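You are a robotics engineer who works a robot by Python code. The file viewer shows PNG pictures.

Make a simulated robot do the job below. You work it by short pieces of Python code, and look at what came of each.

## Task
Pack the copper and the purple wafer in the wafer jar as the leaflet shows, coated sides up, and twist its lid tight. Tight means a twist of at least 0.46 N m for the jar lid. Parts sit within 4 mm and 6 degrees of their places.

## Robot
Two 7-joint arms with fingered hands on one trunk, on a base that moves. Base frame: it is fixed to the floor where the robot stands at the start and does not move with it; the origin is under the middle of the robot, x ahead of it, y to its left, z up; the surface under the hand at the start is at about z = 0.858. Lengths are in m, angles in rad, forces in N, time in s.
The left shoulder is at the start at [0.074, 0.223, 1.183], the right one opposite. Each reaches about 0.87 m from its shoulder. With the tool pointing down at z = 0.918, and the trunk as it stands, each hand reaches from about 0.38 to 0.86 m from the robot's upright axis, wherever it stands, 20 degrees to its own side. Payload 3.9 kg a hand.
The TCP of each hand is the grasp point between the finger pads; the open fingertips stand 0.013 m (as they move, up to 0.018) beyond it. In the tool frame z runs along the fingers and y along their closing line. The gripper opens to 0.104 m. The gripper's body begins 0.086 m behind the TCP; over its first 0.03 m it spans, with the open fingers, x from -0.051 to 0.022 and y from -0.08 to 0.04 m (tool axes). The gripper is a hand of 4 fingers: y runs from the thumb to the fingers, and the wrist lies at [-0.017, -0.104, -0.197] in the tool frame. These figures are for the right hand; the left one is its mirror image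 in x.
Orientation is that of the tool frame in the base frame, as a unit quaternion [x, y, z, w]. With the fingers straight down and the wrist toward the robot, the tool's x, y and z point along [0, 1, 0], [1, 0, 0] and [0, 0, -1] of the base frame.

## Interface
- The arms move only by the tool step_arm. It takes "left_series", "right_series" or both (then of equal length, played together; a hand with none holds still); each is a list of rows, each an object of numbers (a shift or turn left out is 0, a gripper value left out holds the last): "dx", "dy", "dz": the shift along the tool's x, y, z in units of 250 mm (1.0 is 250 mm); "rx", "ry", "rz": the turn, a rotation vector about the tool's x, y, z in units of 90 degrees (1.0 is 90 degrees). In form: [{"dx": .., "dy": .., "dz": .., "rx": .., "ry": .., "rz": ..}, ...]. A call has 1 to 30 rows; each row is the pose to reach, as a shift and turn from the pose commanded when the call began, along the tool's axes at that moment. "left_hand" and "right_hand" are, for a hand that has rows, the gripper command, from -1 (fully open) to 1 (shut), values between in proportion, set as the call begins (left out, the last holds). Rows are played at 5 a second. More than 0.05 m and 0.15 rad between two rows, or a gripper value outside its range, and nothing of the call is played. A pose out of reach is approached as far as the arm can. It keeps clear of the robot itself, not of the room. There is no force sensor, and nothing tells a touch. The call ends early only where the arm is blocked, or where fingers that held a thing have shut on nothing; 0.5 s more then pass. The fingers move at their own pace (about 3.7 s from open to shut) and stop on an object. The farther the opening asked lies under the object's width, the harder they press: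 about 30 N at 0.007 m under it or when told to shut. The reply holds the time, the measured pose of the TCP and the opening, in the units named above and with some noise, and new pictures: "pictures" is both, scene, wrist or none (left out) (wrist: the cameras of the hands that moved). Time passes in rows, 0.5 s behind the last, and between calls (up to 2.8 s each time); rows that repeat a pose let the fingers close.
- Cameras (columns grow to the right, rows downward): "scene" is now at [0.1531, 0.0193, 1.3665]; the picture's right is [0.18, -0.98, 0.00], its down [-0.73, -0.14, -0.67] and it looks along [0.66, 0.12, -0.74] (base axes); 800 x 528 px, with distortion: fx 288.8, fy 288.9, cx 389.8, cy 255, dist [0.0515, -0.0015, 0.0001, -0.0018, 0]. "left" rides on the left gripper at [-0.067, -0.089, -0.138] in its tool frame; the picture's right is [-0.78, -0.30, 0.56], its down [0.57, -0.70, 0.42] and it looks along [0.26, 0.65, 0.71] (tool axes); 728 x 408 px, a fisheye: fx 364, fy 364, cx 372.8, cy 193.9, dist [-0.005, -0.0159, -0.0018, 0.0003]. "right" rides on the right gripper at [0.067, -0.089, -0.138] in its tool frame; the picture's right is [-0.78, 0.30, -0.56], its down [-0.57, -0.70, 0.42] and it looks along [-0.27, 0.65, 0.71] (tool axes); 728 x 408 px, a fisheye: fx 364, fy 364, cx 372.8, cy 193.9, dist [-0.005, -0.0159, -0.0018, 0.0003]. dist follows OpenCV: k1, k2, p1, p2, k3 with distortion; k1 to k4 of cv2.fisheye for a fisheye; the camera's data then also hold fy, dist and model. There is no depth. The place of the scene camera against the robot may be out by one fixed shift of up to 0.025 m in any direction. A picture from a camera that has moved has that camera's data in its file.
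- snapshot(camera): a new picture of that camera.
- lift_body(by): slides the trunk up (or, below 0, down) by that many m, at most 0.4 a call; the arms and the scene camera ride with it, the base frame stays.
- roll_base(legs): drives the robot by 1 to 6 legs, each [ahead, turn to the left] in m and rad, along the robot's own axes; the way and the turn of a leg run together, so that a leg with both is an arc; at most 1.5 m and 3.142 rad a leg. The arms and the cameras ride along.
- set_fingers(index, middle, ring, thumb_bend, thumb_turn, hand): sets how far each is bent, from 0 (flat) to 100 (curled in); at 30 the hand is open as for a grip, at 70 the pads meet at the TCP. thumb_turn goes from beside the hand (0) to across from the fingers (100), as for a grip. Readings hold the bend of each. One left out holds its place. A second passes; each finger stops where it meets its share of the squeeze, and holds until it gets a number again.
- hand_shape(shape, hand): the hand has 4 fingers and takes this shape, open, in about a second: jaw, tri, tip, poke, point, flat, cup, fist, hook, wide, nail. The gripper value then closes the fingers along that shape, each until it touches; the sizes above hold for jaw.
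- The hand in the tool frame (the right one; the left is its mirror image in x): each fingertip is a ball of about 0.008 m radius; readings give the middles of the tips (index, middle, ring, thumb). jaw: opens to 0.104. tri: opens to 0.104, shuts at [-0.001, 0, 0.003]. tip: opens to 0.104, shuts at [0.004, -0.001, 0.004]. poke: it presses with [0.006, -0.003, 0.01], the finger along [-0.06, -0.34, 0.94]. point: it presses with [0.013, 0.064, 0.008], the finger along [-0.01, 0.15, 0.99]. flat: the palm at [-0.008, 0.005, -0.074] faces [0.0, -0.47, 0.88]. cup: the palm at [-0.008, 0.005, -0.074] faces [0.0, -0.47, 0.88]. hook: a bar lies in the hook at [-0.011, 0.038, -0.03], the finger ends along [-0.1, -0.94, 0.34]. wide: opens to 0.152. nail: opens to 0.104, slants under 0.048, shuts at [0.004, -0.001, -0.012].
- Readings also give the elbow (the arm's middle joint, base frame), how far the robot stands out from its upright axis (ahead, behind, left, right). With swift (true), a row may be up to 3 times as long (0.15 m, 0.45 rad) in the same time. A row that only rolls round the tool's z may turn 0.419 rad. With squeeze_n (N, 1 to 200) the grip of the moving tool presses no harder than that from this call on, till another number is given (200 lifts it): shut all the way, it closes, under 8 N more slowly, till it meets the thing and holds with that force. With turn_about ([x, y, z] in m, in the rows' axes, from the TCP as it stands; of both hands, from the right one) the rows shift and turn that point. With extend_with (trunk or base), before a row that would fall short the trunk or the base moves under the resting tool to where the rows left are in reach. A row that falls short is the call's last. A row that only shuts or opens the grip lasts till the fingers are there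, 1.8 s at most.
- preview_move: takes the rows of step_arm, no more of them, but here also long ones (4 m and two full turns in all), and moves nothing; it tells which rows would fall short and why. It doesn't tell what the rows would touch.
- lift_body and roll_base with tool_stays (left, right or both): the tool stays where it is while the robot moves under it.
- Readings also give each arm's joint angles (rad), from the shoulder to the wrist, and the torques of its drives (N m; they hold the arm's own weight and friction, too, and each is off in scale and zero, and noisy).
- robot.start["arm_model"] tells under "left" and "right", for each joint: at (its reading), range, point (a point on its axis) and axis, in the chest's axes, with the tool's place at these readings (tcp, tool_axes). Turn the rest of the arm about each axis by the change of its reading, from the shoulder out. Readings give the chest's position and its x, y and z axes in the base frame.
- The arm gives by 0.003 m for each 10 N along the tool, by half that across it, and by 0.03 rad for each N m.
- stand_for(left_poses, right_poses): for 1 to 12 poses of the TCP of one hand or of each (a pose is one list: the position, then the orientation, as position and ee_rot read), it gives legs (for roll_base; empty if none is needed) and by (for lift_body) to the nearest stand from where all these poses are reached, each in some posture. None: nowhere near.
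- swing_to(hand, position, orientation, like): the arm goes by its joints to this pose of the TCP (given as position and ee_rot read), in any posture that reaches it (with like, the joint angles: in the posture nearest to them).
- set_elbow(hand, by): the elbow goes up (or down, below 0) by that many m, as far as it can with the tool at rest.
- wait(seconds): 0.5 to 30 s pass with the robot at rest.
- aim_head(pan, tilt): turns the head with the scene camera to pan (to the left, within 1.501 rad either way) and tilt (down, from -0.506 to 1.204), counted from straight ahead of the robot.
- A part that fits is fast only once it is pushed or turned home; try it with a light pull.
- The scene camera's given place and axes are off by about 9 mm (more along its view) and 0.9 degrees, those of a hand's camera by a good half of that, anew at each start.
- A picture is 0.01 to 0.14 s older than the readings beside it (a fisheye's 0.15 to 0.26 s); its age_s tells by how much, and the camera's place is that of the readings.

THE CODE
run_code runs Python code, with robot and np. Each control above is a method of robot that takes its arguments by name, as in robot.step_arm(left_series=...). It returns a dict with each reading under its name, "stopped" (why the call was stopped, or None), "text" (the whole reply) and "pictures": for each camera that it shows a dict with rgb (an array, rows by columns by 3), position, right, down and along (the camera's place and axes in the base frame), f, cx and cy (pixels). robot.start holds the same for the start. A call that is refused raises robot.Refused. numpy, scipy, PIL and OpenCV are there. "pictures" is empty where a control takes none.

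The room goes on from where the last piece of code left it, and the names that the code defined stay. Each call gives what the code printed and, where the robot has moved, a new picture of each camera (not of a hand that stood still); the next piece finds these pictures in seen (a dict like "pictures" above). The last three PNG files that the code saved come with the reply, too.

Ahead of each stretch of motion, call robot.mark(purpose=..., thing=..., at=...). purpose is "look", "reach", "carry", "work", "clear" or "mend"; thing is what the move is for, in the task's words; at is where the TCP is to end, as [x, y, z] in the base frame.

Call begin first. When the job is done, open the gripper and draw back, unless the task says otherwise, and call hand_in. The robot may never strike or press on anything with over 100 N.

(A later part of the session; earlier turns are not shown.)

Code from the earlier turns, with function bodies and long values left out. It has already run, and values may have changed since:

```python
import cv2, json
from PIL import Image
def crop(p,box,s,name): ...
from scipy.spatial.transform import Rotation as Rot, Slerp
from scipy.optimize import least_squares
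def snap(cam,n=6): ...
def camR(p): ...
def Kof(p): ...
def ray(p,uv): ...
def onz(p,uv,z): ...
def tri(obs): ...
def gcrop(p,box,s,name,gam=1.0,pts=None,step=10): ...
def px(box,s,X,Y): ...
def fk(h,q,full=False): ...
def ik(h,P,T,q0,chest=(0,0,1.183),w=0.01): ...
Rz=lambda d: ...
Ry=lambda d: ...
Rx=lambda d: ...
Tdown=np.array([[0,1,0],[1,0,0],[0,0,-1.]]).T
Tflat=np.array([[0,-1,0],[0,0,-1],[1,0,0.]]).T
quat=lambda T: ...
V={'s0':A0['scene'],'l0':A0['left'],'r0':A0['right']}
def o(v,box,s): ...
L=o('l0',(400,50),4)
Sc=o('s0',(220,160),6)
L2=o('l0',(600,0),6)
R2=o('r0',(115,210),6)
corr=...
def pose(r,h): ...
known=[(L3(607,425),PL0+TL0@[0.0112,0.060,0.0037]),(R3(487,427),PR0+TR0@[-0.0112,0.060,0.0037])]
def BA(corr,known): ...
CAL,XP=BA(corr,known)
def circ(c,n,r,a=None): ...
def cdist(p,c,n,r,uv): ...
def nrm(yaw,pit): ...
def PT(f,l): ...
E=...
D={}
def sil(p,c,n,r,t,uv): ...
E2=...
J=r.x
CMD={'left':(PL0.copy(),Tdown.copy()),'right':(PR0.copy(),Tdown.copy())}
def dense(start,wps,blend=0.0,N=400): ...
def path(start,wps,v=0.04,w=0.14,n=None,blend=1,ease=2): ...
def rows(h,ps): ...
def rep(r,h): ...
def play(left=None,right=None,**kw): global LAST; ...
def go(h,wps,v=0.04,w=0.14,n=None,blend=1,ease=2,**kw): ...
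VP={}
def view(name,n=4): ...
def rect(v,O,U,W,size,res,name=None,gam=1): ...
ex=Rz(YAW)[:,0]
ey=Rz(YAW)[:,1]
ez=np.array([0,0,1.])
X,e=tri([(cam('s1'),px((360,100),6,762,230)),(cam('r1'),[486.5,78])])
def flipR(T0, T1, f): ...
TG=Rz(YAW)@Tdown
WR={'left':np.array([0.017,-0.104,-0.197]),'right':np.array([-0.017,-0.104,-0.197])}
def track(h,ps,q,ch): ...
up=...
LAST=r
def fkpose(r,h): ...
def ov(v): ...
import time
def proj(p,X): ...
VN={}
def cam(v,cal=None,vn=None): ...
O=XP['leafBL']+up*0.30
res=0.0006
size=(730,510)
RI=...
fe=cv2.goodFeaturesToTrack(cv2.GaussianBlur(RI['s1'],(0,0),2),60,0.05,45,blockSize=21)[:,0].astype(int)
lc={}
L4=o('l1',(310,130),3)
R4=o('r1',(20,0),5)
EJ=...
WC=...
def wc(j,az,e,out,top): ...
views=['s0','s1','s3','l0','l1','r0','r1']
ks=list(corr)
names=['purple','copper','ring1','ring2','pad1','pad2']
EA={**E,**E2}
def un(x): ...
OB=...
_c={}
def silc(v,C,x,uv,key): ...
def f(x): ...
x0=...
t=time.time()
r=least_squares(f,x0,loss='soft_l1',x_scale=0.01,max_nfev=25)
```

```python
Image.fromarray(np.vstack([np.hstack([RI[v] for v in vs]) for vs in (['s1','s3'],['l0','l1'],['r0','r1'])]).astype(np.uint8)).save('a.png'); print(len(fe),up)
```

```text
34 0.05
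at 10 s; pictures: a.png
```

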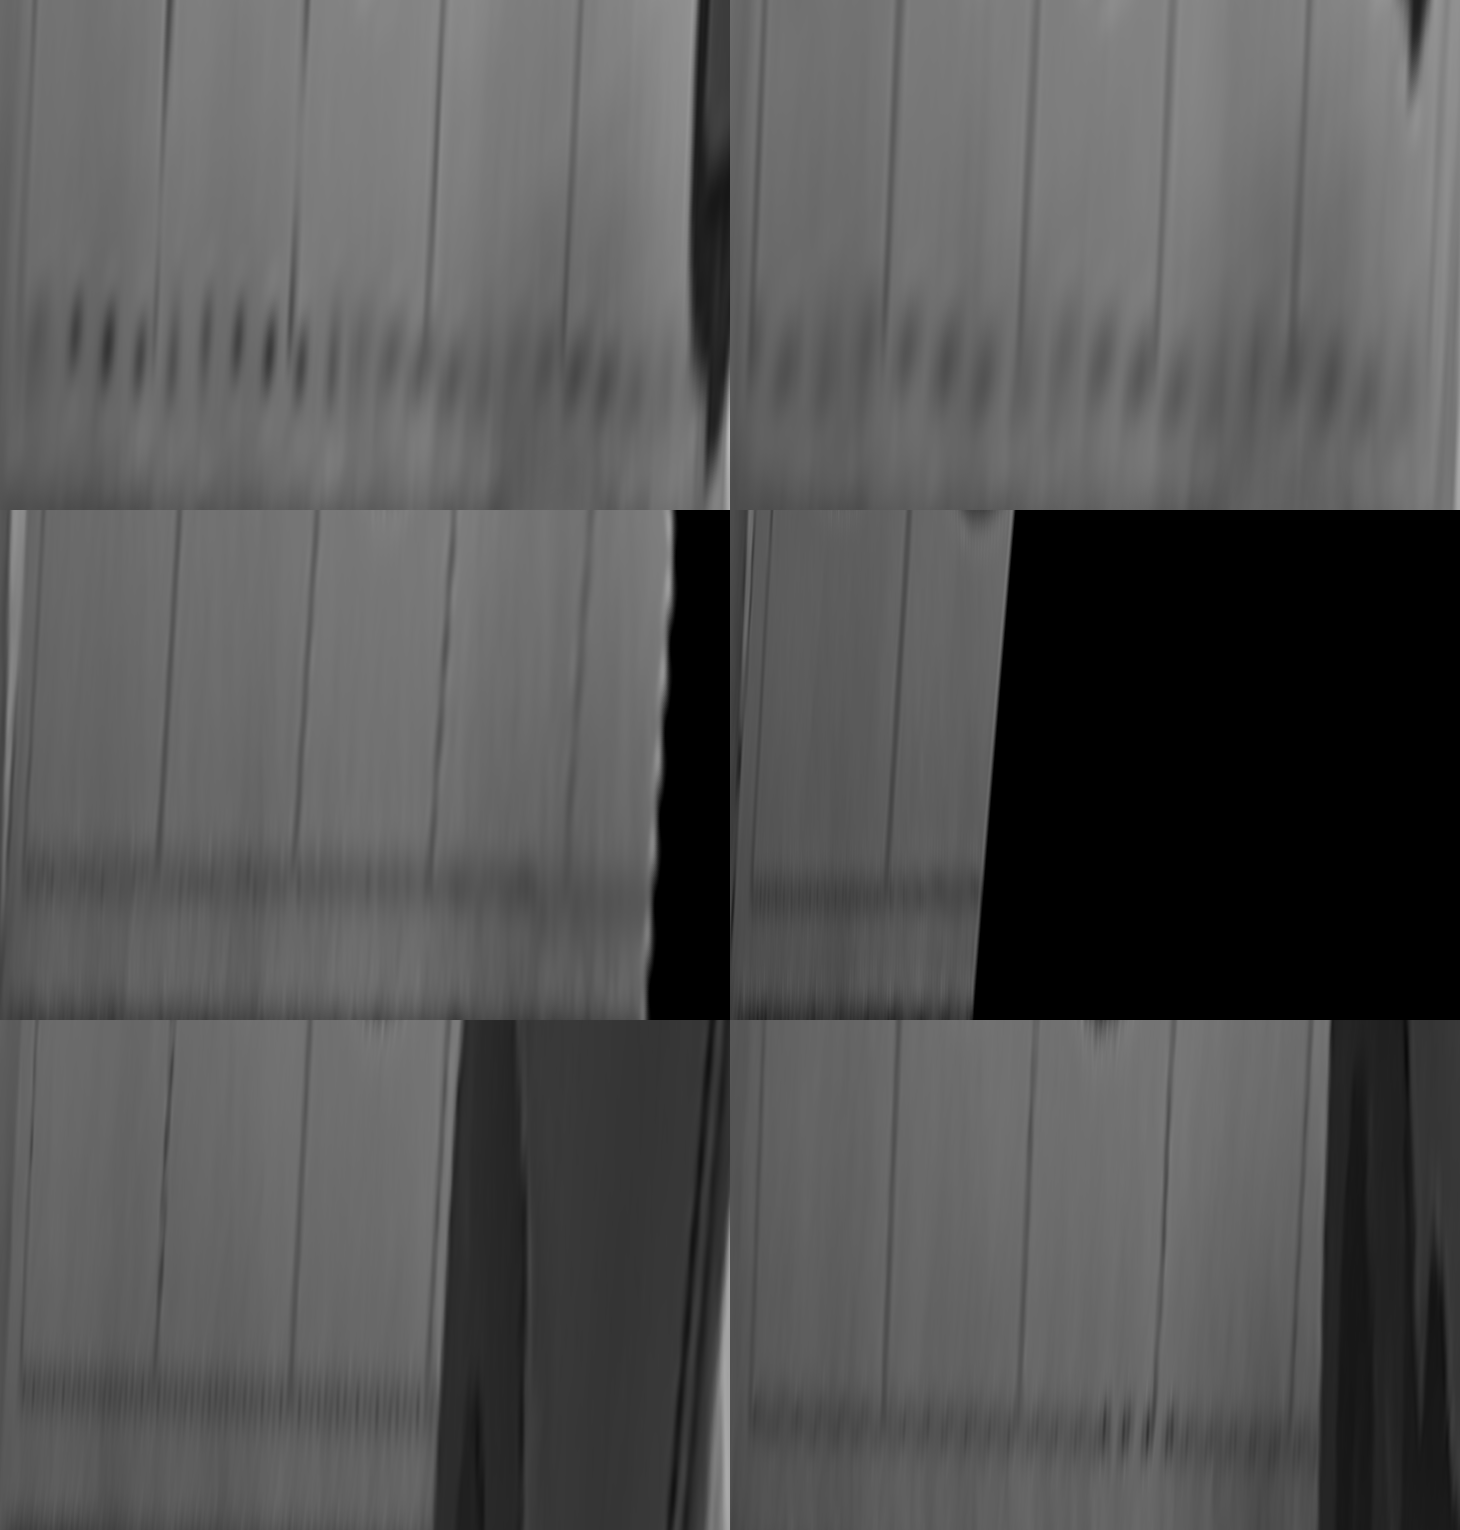

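```python
LUP=np.array([0.5209,0.0218,0.8533])
O=XP['leafBL']+LUP*0.30; rs=0.0006; size=(730,510)
RI={v:cv2.cvtColor(rect(v,O,-ey,-LUP,size,rs),cv2.COLOR_RGB2GRAY).astype(np.float32) for v in ['s1','s3','l0','l1','r0','r1']}
fe=cv2.goodFeaturesToTrack(cv2.GaussianBlur(RI['s1'],(0,0),2),60,0.05,45,blockSize=21)[:,0].astype(int)
lc={}
for i,(a,b) in enumerate(fe):
    h=20;s=16
    if min(a,b)<h+s or a>size[0]-h-s-1 or b>size[1]-h-s-1: continue
    ob=[]
    for v,im in RI.items():
        W=im[b-h-s:b+h+s+1,a-h-s:a+h+s+1]
        if (W==0).mean()>0.01: continue
        m=cv2.matchTemplate(cv2.GaussianBlur(W,(0,0),1),RI['s1'][b-h:b+h+1,a-h:a+h+1],cv2.TM_CCOEFF_NORMED)
        m=cv2.resize(m,None,fx=5,fy=5,interpolation=cv2.INTER_CUBIC); _,mx,_,l=cv2.minMaxLoc(m)
        if mx>0.9:
            da,db=(np.array(l)-2)/5-s; ob.append((v,proj(cam(v),O-ey*(a+da)*rs-LUP*(b+db)*rs)[0]))
    if len(ob)>=4: lc['f%d'%i]=ob
print(len(lc),{v:sum(any(o_[0]==v for o_ in ob) for ob in lc.values()) for v in RI})
corr.update(lc); ks=list(corr)
OB={v:([i for i,k in enumerate(ks) for w,uv in corr[k] if w==v],np.array([uv for k in ks for w,uv in corr[k] if w==v])) for v in views}
x0=np.r_[CAL['s'],CAL['l'],CAL['r'],np.zeros(6*len(views)),np.concatenate([np.r_[D[k][:6],.001 if k in E else .005] for k in names]),J[:2],.86,J[3],.04,.47,.077,.003,.028,np.ravel([tri([(cam(v),uv) for v,uv in corr[k]])[0] for k in ks])]
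t=time.time(); r=least_squares(f,x0,loss='soft_l1',x_scale=0.01,max_nfev=40); print(time.time()-t,r.fun.std(),r.status)
CAL,VN,D,J,X=un(r.x); XP.update(zip(ks,X)); xBA=r.x; fBA=f
print(CAL);print(VN);print('jar',J,np.degrees(J[4:6]))
for k in D: print(k,D[k],np.degrees(D[k][3:5]),'top',circ(D[k][:3],nrm(*D[k][3:5]),D[k][5],[0])[0])
for k in ['leafBL','l2BR','leafrear','rackFRb']: print(k,XP[k])
```

```text
15 {'s1': 15, 's3': 15, 'l0': 6, 'l1': 11, 'r0': 14, 'r1': 11}
6.438777923583984 0.7293172802841835 4
{'s': array([ 0.0057,  0.0046,  0.0086, -0.0099,  0.015 , -0.0056]), 'l': array([ 0.0038, -0.0007, -0.0022, -0.0012,  0.0004, -0.0017]), 'r': array([ 0.0003, -0.0017, -0.0016,  0.0027, -0.0005,  0.0027])}
{'s0': array([-0.0001,  0.0002,  0.0019,  0.0001,  0.0002, -0.0001]), 's1': array([ 0.0003, -0.0001, -0.0008, -0.0001, -0.0001,  0.0001]), 's3': array([-0.    , -0.    , -0.0004, -0.    , -0.    , -0.    ]), 'l0': array([-0.0003, -0.0008, -0.0005, -0.    ,  0.0005,  0.0004]), 'l1': array([ 0.0001,  0.0012,  0.0002,  0.0002,  0.    , -0.0005]), 'r0': array([-0.0011, -0.0005, -0.0008, -0.0001, -0.0001,  0.001 ]), 'r1': array([ 0.002 ,  0.0006,  0.0006,  0.0004, -0.0003, -0.0007])}
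jar [0.5035 0.0648 0.8579 0.0879 0.0362 0.4699 0.078  0.0017 0.0292] [ 2.0717 26.9246]
purple [ 0.4448  0.2891  0.9447  0.0413 -0.0097  0.0746  0.001 ] [ 2.366  -0.5552] top [0.4455 0.2892 1.0193]
copper [0.4886 0.2906 0.9443 0.0404 0.0209 0.0745 0.001 ] [2.3174 1.198 ] top [0.487  0.2905 1.0188]
ring1 [ 0.5335  0.2921  0.9433  0.0374 -0.0041  0.0749  0.0031] [ 2.1441 -0.2332] top [0.5338 0.2921 1.0182]
ring2 [0.5791 0.2938 0.9439 0.0352 0.0431 0.0751 0.0033] [2.0183 2.4692] top [0.5759 0.2937 1.0189]
pad1 [ 0.6225  0.2957  0.9425  0.0444 -0.032   0.0753  0.0064] [ 2.5427 -1.8326] top [0.6249 0.2958 1.0178]
pad2 [ 0.6659  0.297   0.9412  0.0438 -0.0465  0.0763  0.0049] [ 2.5105 -2.6664] top [0.6694 0.2972 1.0174]
leafBL [0.61   0.1636 0.8554]
l2BR [0.5772 0.457  0.857 ]
leafrear [0.8037 0.1708 0.8554]
rackFRb [0.4247 0.2279 0.8531]
at 10 s; pictures: none, as the robot has not moved
```

```python
def toolpt(v,uv,x,h='left'):
    P,T=pose(VP[v]['r'],h); c=cam(v,None,{}); o_=T.T@(c['position']-P); d=T.T@ray(c,uv)[0]
    return o_+d*(x-o_[0])/d[0]
for n,uv,x in [('PIP',(90,90),-0.0205),('DIP',(180,188),-0.019),('tIP',(238,523),-0.0115),('tMCP',(118,510),-0.0163),('tip',(200,288),-0.0099)]: print(n,toolpt(*L4(*uv),x))
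G=np.array([0.668,0.2972,1.0135])
robot.mark(purpose='reach',thing='pink pad',at=G.tolist())
r=go('left',[(G+[0,0,0.028],TG),(G,TG)],v=0.02)
r=play(left=[CMD['left']]*2,left_hand=1,squeeze_n=7)
print(r['left_fingertips'])
view('l2'); gcrop(V['l2'],(290,120,650,408),4,'a.png',0.6)
```

```text
PIP [-0.0205  0.0347 -0.0347]
DIP [-0.019   0.0291 -0.011 ]
tIP [-0.0115 -0.0317 -0.0185]
tMCP [-0.0163 -0.0409 -0.0541]
tip [-0.0099  0.0208  0.0034]
left t 11.2 stop None P [0.6674 0.2977 1.0143] err mm [-0.6  0.5  0.8] rot err deg [0.16 0.33 0.03] gap 0.0266
   q [0.967, 0.677, -0.592, 1.079, 0.742, -1.138, 0.435] tau [21.33, 6.64, 7.29, 4.78, -0.96, 0.92, -0.08] bend [59.0, 59.0, 95.0, 60.0, 100.0] chest [-0.1088, 0.0008, 1.2521]
left t 13.2 stop None P [0.6675 0.2975 1.0147] err mm [-0.5  0.3  1.2] rot err deg [0.16 0.33 0.03] gap 0.003
   q [0.967, 0.677, -0.592, 1.079, 0.742, -1.138, 0.436] tau [20.95, 6.84, 7.15, 5.01, -1.07, 0.79, -0.04] bend [69.0, 70.0, 100.0, 66.0, 100.0] chest [-0.1088, 0.0007, 1.2521]
[[-0.0063, 0.0067, 0.0036], [0.0112, 0.008, 0.0044], [0.0302, -0.008, -0.0612], [0.0005, -0.0149, 0.0032]]
at 13 s; pictures: scene, left, a.png
```

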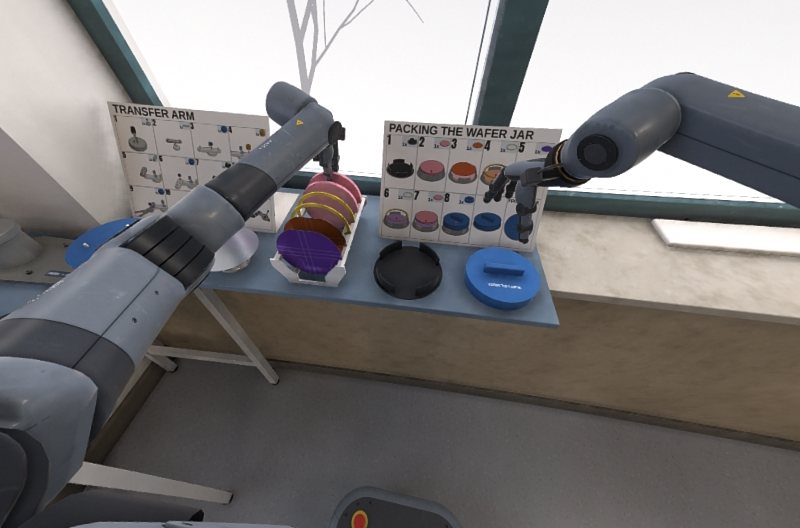

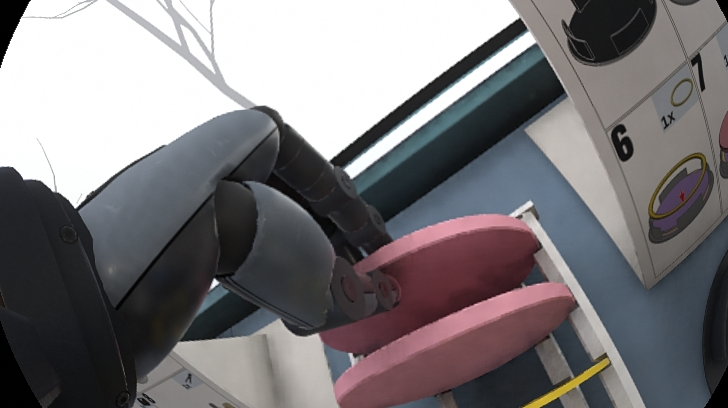

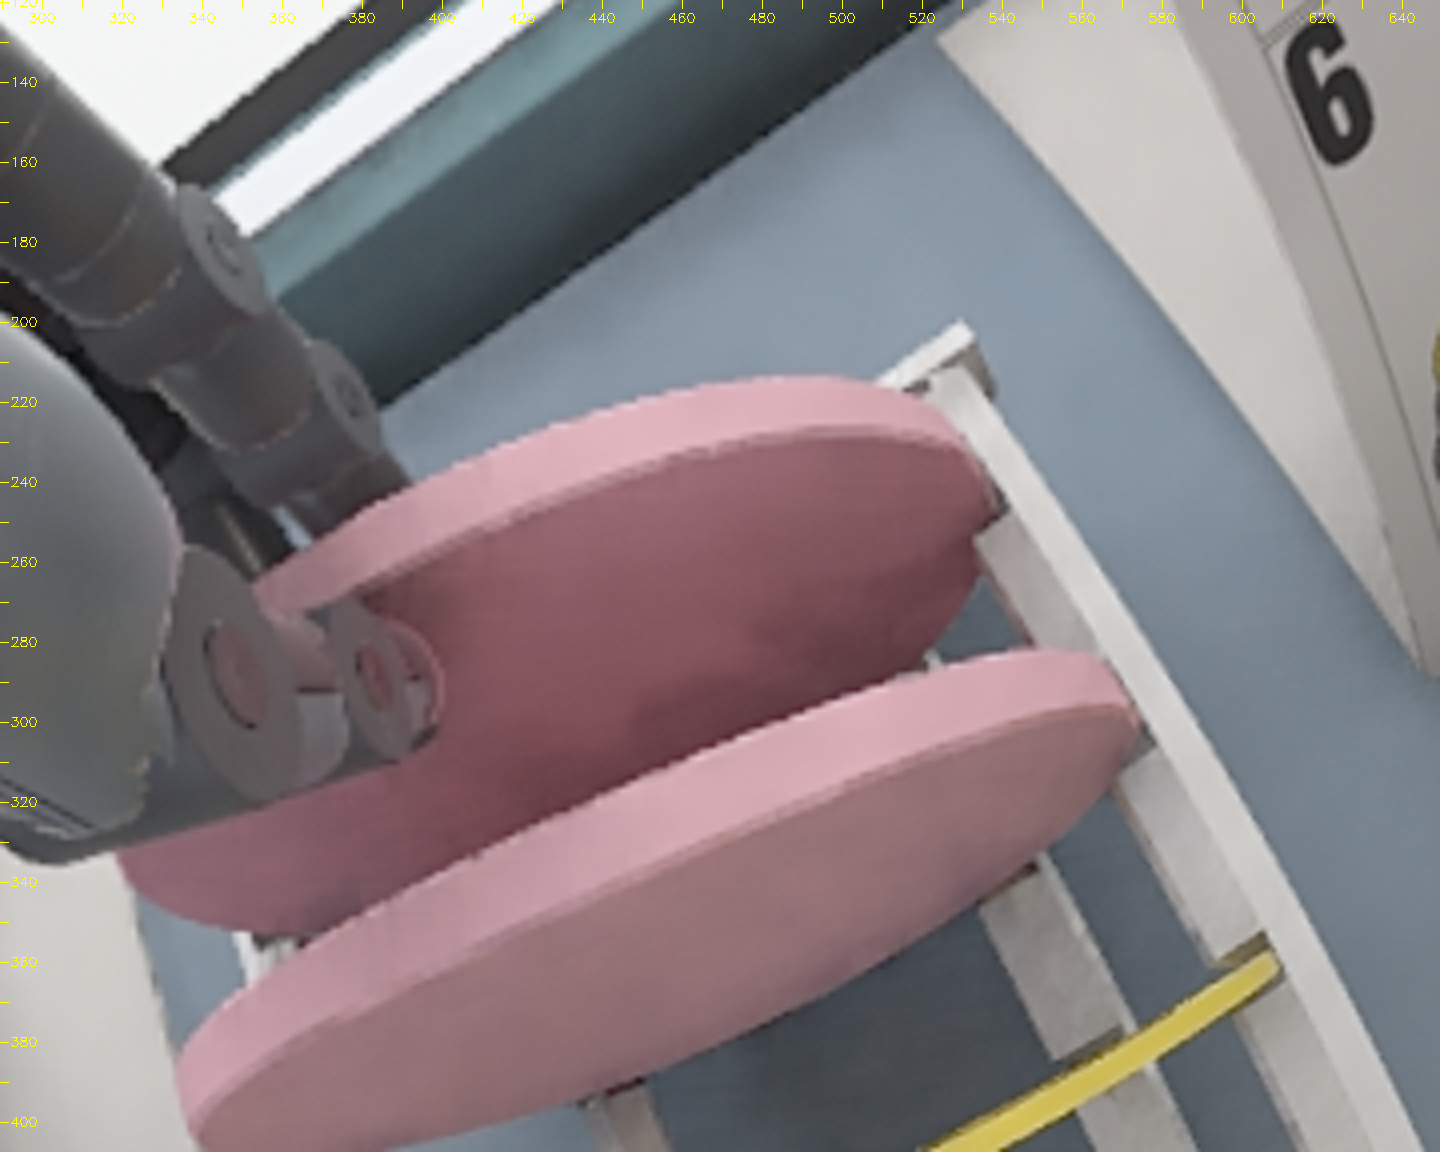

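```python
JC=np.array([J[0],J[1],0]); YJ=2.2; ux=Rz(YJ)[:,0]; uy=Rz(YJ)[:,1]
def TPl(a,roll=0): return Rz(YJ)@Ry(a)@Rx(roll)@Tflat
def jp(u,v,z): return JC+ux*u+uy*v+ez*z
ss=lambda f:f*f*(3-2*f)
def carry_wps(G,TG,end,Tend,lift=0.16,bulge=0.0):
    wps=[(G+[0,0,lift*.5],TG),(G+[0,0,lift],TG)]
    w0=wps[-1][0]+TG@WR['left']; w1=end+Tend@WR['left']
    for f in np.linspace(0,1,13)[1:]:
        T=flipR(TG,Tend,f); w=w0+(w1-w0)*[f,f,f**1.7]+np.array([bulge,0,0])*np.sin(np.pi*f)
        wps.append((w-T@WR['left'],T))
    return wps
def clearance(ps,rack,disc=True):
    obs={k:np.vstack([circ(D[k][:3],nrm(*D[k][3:5]),rr) for rr in(.075,.05)]) for k in rack}
    a,b=np.meshgrid(np.linspace(0,.435,45),np.linspace(0,.31,32))
    obs['leaflet']=XP['leafBL']-np.outer(a.ravel(),ey)+np.outer(b.ravel(),LUP)
    obs['leaflet2']=XP['l2BR']+np.outer(a.ravel(),ey)+np.outer(b.ravel(),LUP)
    obs['rails']=np.vstack([D['ring1'][:3]+np.outer(np.linspace(-.115,.16,50),ex)+s*.085*ey-.005*ez for s in(-1,1)])
    obs['jar']=circ(jp(0,0,.888),ez,.079)
    P,T=CMD['right']; obs['right']=P+np.array([[.012,.06,0],[-.035,.06,0],[0,-.06,0],[.067,-.089,-.138],[-.017,-.104,-.197],[0,.03,-.08]])@T.T
    from scipy.spatial.distance import cdist as cd
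    pts=np.array([[0,.02,0],[0,-.02,0],[-.067,-.089,-.138],[.017,-.104,-.197],[-.02,.04,-.08],[.05,.04,-.08]])
    if disc: pts=np.vstack([pts,circ([0,0,.072],[0,1,0],.075)])
    A=np.vstack([P+pts@T.T for P,T in ps])
    return {k:round(float(cd(A,o_).min()),3) for k,o_ in obs.items()}
H=jp(-0.074,0,0.945)
ps=path(CMD['left'],carry_wps(G,TG,H,TPl(6)),v=0.035,w=0.14)
print(len(ps),clearance(ps,['pad1','ring2','ring1','copper','purple']))
print(np.array([p for p,t in ps])[::2])
print(robot.preview_move(left_series=rows('left',ps[1::2]+[ps[-1],(jp(-.072,0,.885),TPl(9)),(jp(-.12,0,.885),TPl(9))]))['text'])
```

```text
30 {'pad1': 0.003, 'ring2': 0.002, 'ring1': 0.002, 'copper': 0.002, 'purple': 0.034, 'leaflet': 0.056, 'leaflet2': 0.089, 'rails': 0.011, 'jar': 0.037, 'right': 0.149}
[[0.668  0.2972 1.0248]
 [0.668  0.2972 1.0811]
 [0.668  0.2972 1.1486]
 [0.6512 0.2926 1.1702]
 [0.6209 0.2839 1.1615]
 [0.5961 0.2754 1.1509]
 [0.5742 0.2653 1.1387]
 [0.5547 0.2528 1.1248]
 [0.5372 0.2369 1.1091]
 [0.5209 0.2172 1.091 ]
 [0.505  0.1934 1.07  ]
 [0.4886 0.1655 1.0455]
 [0.4711 0.1339 1.0168]
 [0.4516 0.0991 0.9834]
 [0.4334 0.0683 0.9518]]
left hand would fall short: row 15, 16, 17, 18 (row 15: the arm would meet the robot's body; short by 0.003 m and 0.611 rad; another posture of the arm reaches the last pose; with extend_with the robot looks for a place from which the rows are in reach)
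left fingertips at the last pose, as now bent (base frame): [[0.386, 0.067, 0.878], [0.386, 0.049, 0.877], [0.325, 0.028, 0.902], [0.388, 0.06, 0.9]]
at 13 s; pictures: scene
```

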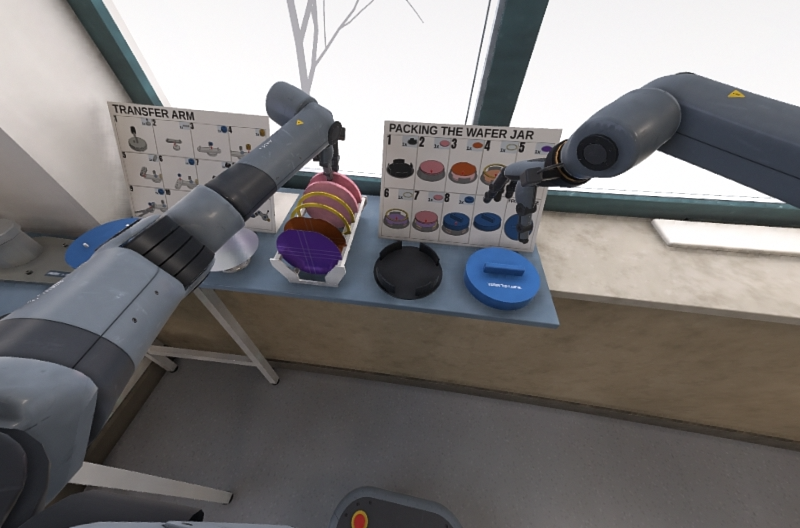

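```python
def carry_wps(G,TG,end,Tend,lift=0.165,top=None):
    top=np.array([end[0],end[1]+0.02,1.10]) if top is None else np.array(top)
    wps=[(G+[0,0,lift*.5],TG),(G+[0,0,lift],TG)]; p0=wps[-1][0]
    for f in np.linspace(0,1,13)[1:]:
        wps.append((p0+(top-p0)*[f,f,f**2.5],flipR(TG,Tend,f)))
    return wps+[(end,Tend)]
def pv(h,ps): print(robot.preview_move(**{h+'_series':rows(h,ps)})['text'].split('\n')[0])
for top in [None,(0.5,0.25,1.12),(0.5,0.1,1.1),(0.38,0.2,1.1)]:
    w=carry_wps(G,TG,H,TPl(6),top=top)+[(jp(-.072,0,.885),TPl(9)),(jp(-.12,0,.885),TPl(9))]
    print(top,len(w)); pv('left',w)
ch=np.array(LAST['chest position'])
w=carry_wps(G,TG,H,TPl(6))+[(jp(-.072,0,.885),TPl(9)),(jp(-.12,0,.885),TPl(9))]
_,e,Q=track('left',w,np.array(LAST['left_joint angles']),ch)
for q in Q: print(q.round(2),(fk('left',q,1)[2][[3,5]]+ch).round(2).ravel())
```

```text
None 17
left hand would fall short: row 14, 15, 16, 17 (row 14: the arm would meet the robot's body; short by 0.003 m and 0.541 rad; another posture of the arm reaches the last pose; with extend_with the robot looks for a place from which the rows are in reach)
(0.5, 0.25, 1.12) 17
left hand would fall short: row 14, 15, 16, 17 (row 14: the arm would meet the robot's body; short by 0.0 m and 0.14 rad; another posture of the arm reaches the last pose; with extend_with the robot looks for a place from which the rows are in reach)
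(0.5, 0.1, 1.1) 17
left hand would fall short: row 14, 15, 16, 17 (row 14: the arm would meet the robot's body; short by 0.002 m and 0.506 rad; another posture of the arm reaches the last pose; with extend_with the robot looks for a place from which the rows are in reach)
(0.38, 0.2, 1.1) 17
left hand would fall short: row 14 (row 14: the arm would meet the robot's body; short by 0.019 m and 3.857 rad; another posture of the arm reaches the last pose; with extend_with the robot looks for a place from which the rows are in reach)
[ 1.07  0.72 -0.55  1.11  0.79 -1.28  0.42] [0.23 0.35 1.19 0.56 0.31 1.29]
[ 1.24  0.75 -0.56  1.05  0.86 -1.39  0.39] [0.24 0.34 1.24 0.56 0.31 1.38]
[ 1.21  0.81 -0.65  1.22  0.89 -1.41  0.27] [0.23 0.36 1.24 0.55 0.28 1.38]
[ 1.21  0.87 -0.75  1.38  0.92 -1.43  0.16] [0.23 0.37 1.24 0.53 0.24 1.37]
[ 1.23  0.93 -0.85  1.53  0.94 -1.43  0.04] [0.22 0.38 1.25 0.5  0.21 1.37]
[ 1.26  0.99 -0.95  1.67  0.95 -1.42 -0.07] [0.21 0.39 1.26 0.48 0.18 1.36]
[ 1.31  1.04 -1.06  1.8   0.94 -1.41 -0.19] [0.21 0.4  1.27 0.45 0.15 1.35]
[ 1.35  1.07 -1.15  1.92  0.92 -1.41 -0.32] [0.2  0.4  1.28 0.42 0.13 1.34]
[ 1.39  1.1  -1.25  2.03  0.89 -1.41 -0.45] [0.2  0.41 1.29 0.39 0.11 1.32]
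[ 1.42  1.11 -1.34  2.14  0.84 -1.4  -0.59] [0.2  0.41 1.3  0.36 0.09 1.3 ]
[ 1.46  1.12 -1.43  2.23  0.79 -1.4  -0.73] [0.2  0.41 1.31 0.33 0.08 1.28]
[ 1.49  1.11 -1.52  2.31  0.72 -1.4  -0.88] [0.2  0.4  1.31 0.3  0.07 1.26]
[ 1.53  1.1  -1.63  2.38  0.66 -1.4  -1.03] [0.2  0.4  1.32 0.27 0.06 1.24]
[ 1.57  1.08 -1.73  2.44  0.59 -1.4  -1.18] [0.21 0.39 1.32 0.25 0.06 1.22]
[ 1.29  0.8  -1.91  2.13  0.22 -1.35 -1.02] [0.24 0.35 1.22 0.25 0.04 1.07]
[ 1.18  0.73 -1.91  1.98  0.18 -1.28 -1.03] [0.23 0.34 1.18 0.25 0.04 1.02]
[ 1.1   0.74 -1.91  2.09  0.1  -1.4  -1.01] [0.22 0.35 1.17 0.21 0.04 1.02]
at 13 s; pictures: scene
```

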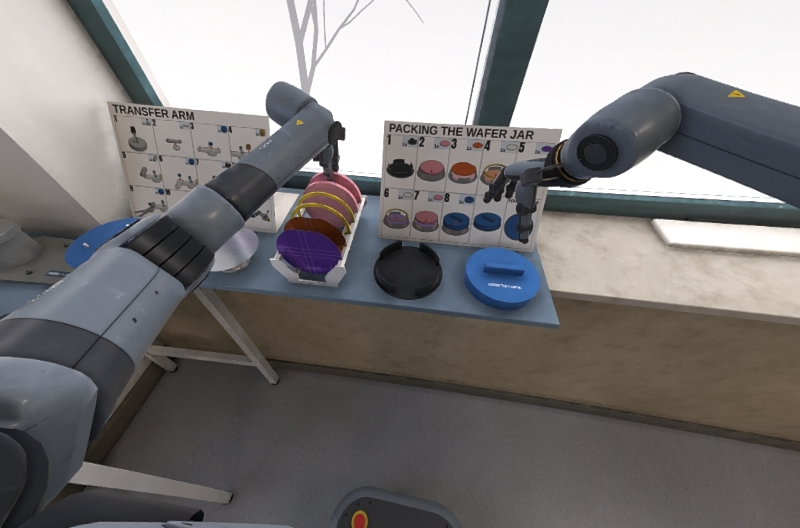

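```python
def rows(h,ps):
    P0,T0=CMD[h]; out=[]; prev=np.zeros(3)
    for P,T in ps:
        d=T0.T@(P-P0)/0.25; r=Rot.from_matrix(T0.T@T).as_rotvec(); a=np.linalg.norm(r)
        if a>1e-6:
            r2=r*(a-2*np.pi)/a
            if np.linalg.norm(r2-prev)<np.linalg.norm(r-prev): r=r2
        prev=r
        out.append(dict(zip(['dx','dy','dz','rx','ry','rz'],[float(x) for x in np.r_[d,r/(np.pi/2)]])))
    return out
for top in [None,(0.44,0.09,1.06),(0.44,0.08,1.03)]:
    w=carry_wps(G,TG,H,TPl(6),top=top)
    ps=path(CMD['left'],w,v=0.035,w=0.14)
    print(top,len(ps),clearance(ps,['pad1','ring2','ring1','copper','purple'])); pv('left',w+[(jp(-.072,0,.885),TPl(9)),(jp(-.12,0,.885),TPl(9))])
```

```text
None 34 {'pad1': 0.019, 'ring2': 0.03, 'ring1': 0.048, 'copper': 0.072, 'purple': 0.083, 'leaflet': 0.056, 'leaflet2': 0.089, 'rails': 0.011, 'jar': 0.037, 'right': 0.09}
every row is in reach
(0.44, 0.09, 1.06) 33 {'pad1': 0.018, 'ring2': 0.028, 'ring1': 0.044, 'copper': 0.066, 'purple': 0.081, 'leaflet': 0.056, 'leaflet2': 0.089, 'rails': 0.011, 'jar': 0.037, 'right': 0.104}
every row is in reach
(0.44, 0.08, 1.03) 32 {'pad1': 0.018, 'ring2': 0.026, 'ring1': 0.04, 'copper': 0.06, 'purple': 0.082, 'leaflet': 0.056, 'leaflet2': 0.089, 'rails': 0.011, 'jar': 0.037, 'right': 0.107}
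every row is in reach
at 13 s; pictures: scene
```

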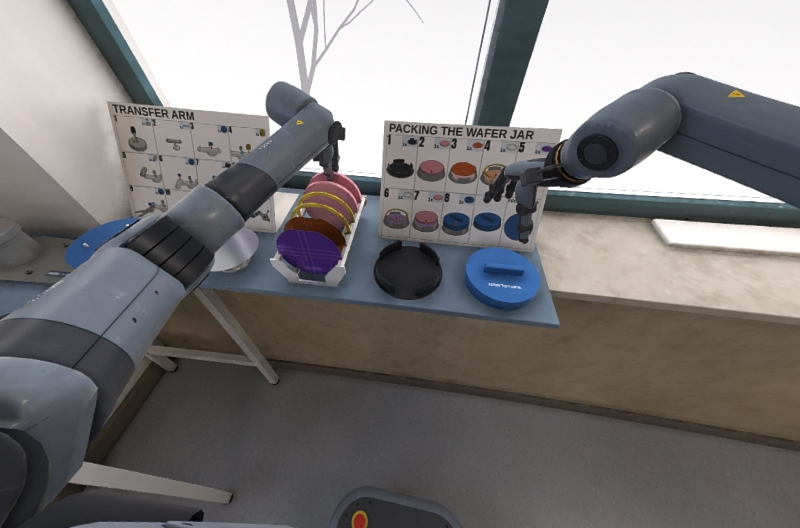

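```python
robot.mark(purpose='carry',thing='pink pad',at=jp(-.072,0,.885).tolist())
r=go('left',[(G+[0,0,0.168],TG)],v=0.028,ease=3)
print(r['left_fingertips'])
view('l3'); gcrop(V['l3'],(290,150,590,408),4,'a.png',0.6)
```

```text
left t 15.6 stop None P [0.668  0.2958 1.1815] err mm [ 0.  -1.4  0. ] rot err deg [0.24 0.25 0.03] gap 0.003
   q [1.244, 0.733, -0.546, 1.035, 0.843, -1.398, 0.375] tau [21.98, 6.2, 6.73, 4.4, -0.96, 0.79, -0.06] bend [70.0, 70.0, 100.0, 66.0, 100.0] chest [-0.1088, 0.0007, 1.252]
[[-0.0063, 0.0067, 0.0036], [0.0112, 0.008, 0.0044], [0.0298, -0.0037, -0.0641], [0.0013, -0.0149, 0.0035]]
at 16 s; pictures: scene, left, a.png
```

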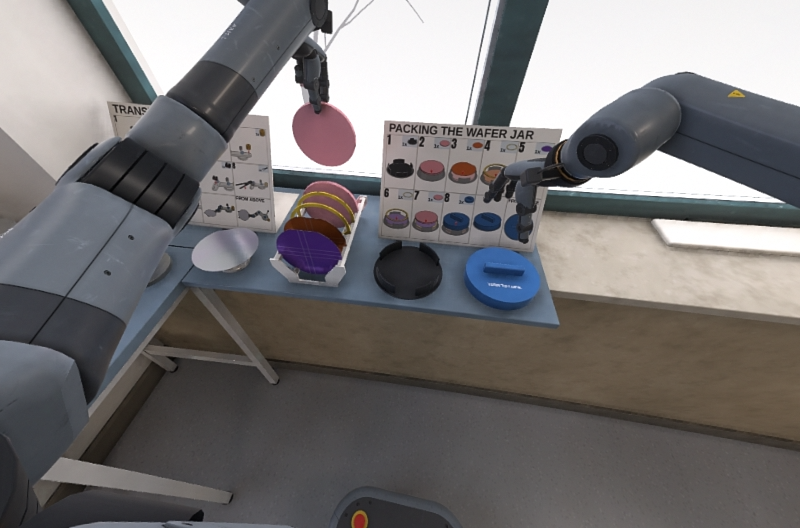

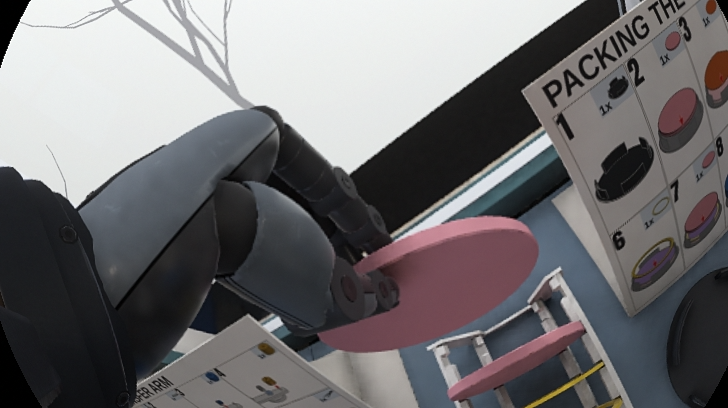

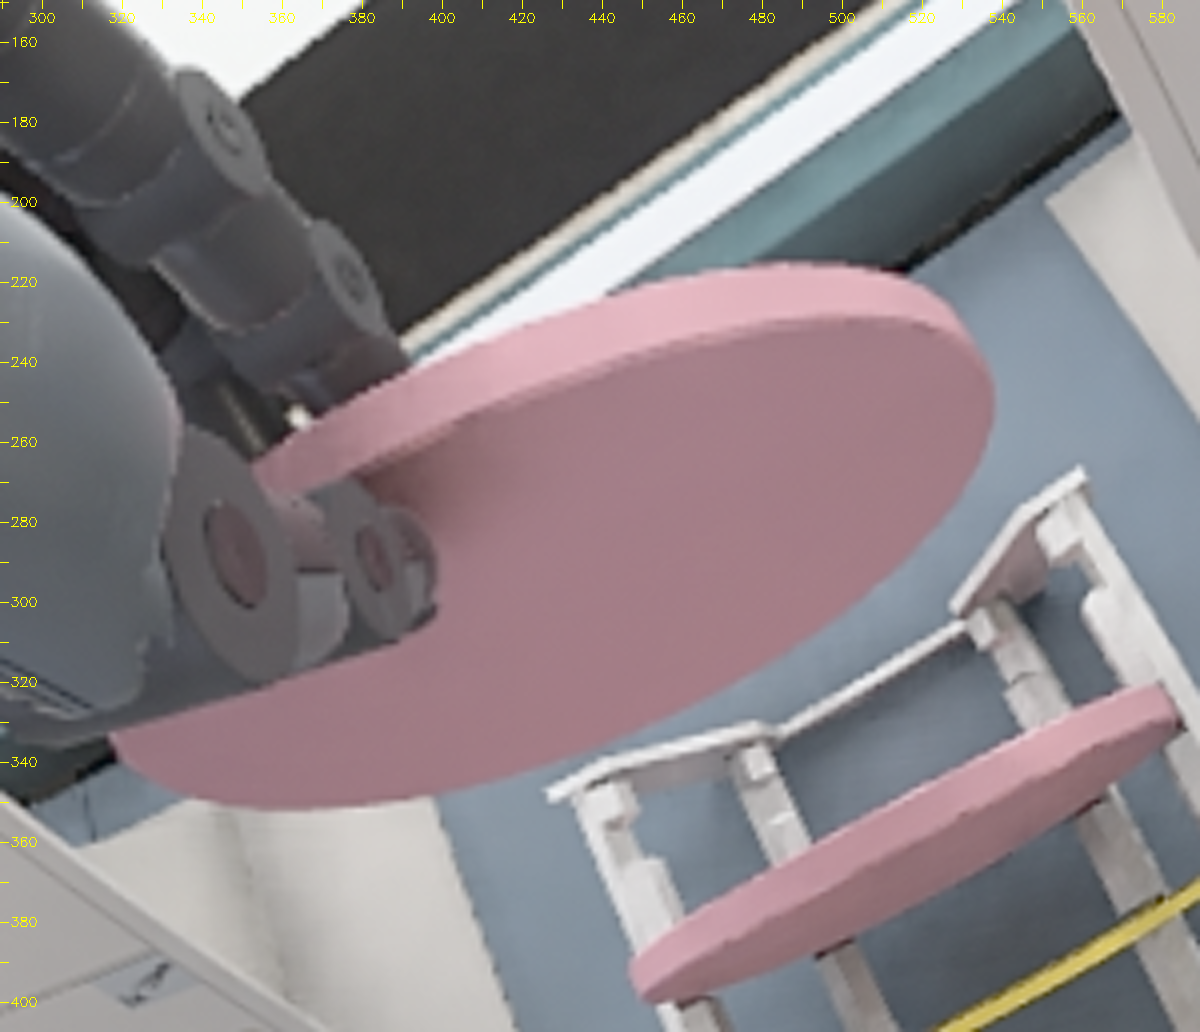

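```python
H=jp(-0.073,0,0.925)
w=carry_wps(G,TG,H,TPl(6),lift=0.168,top=(0.44,0.08,1.03))[2:]
ps=path(CMD['left'],w,v=0.035,w=0.135); print(len(ps),clearance(ps,['pad1','ring2','ring1','copper','purple']))
r=play(left=ps); print(r['left_fingertips'],r['left_elbow'])
view('l4');view('r4');view('s4')
gcrop(V['l4'],(280,120,600,408),4,'a.png',0.6)
gcrop(V['r4'],(0,30,270,280),5,'b.png',0.6)
gcrop(V['s4'],(340,210,480,350),8,'c.png',0.6)
```

```text
29 {'pad1': 0.021, 'ring2': 0.029, 'ring1': 0.042, 'copper': 0.061, 'purple': 0.081, 'leaflet': 0.06, 'leaflet2': 0.105, 'rails': 0.064, 'jar': 0.018, 'right': 0.108}
left t 21.7 stop None P [0.429  0.0596 0.9266] err mm [-1.6 -2.4  1.6] rot err deg [ 0.05  0.02 -0.08] gap 0.0034
   q [1.011, 0.782, -1.696, 2.059, 0.094, -1.391, -1.21] tau [13.27, 3.03, 8.37, 4.2, -1.2, -0.12, -0.14] bend [70.0, 70.0, 100.0, 65.0, 100.0] chest [-0.1086, 0.0006, 1.2527]
[[-0.0063, 0.0067, 0.0036], [0.0112, 0.008, 0.0044], [0.0298, -0.0037, -0.0641], [0.0001, -0.0154, 0.0029]] [0.2067, 0.3675, 1.1585]
at 22 s; pictures: scene, left, a.png, b.png, c.png
```

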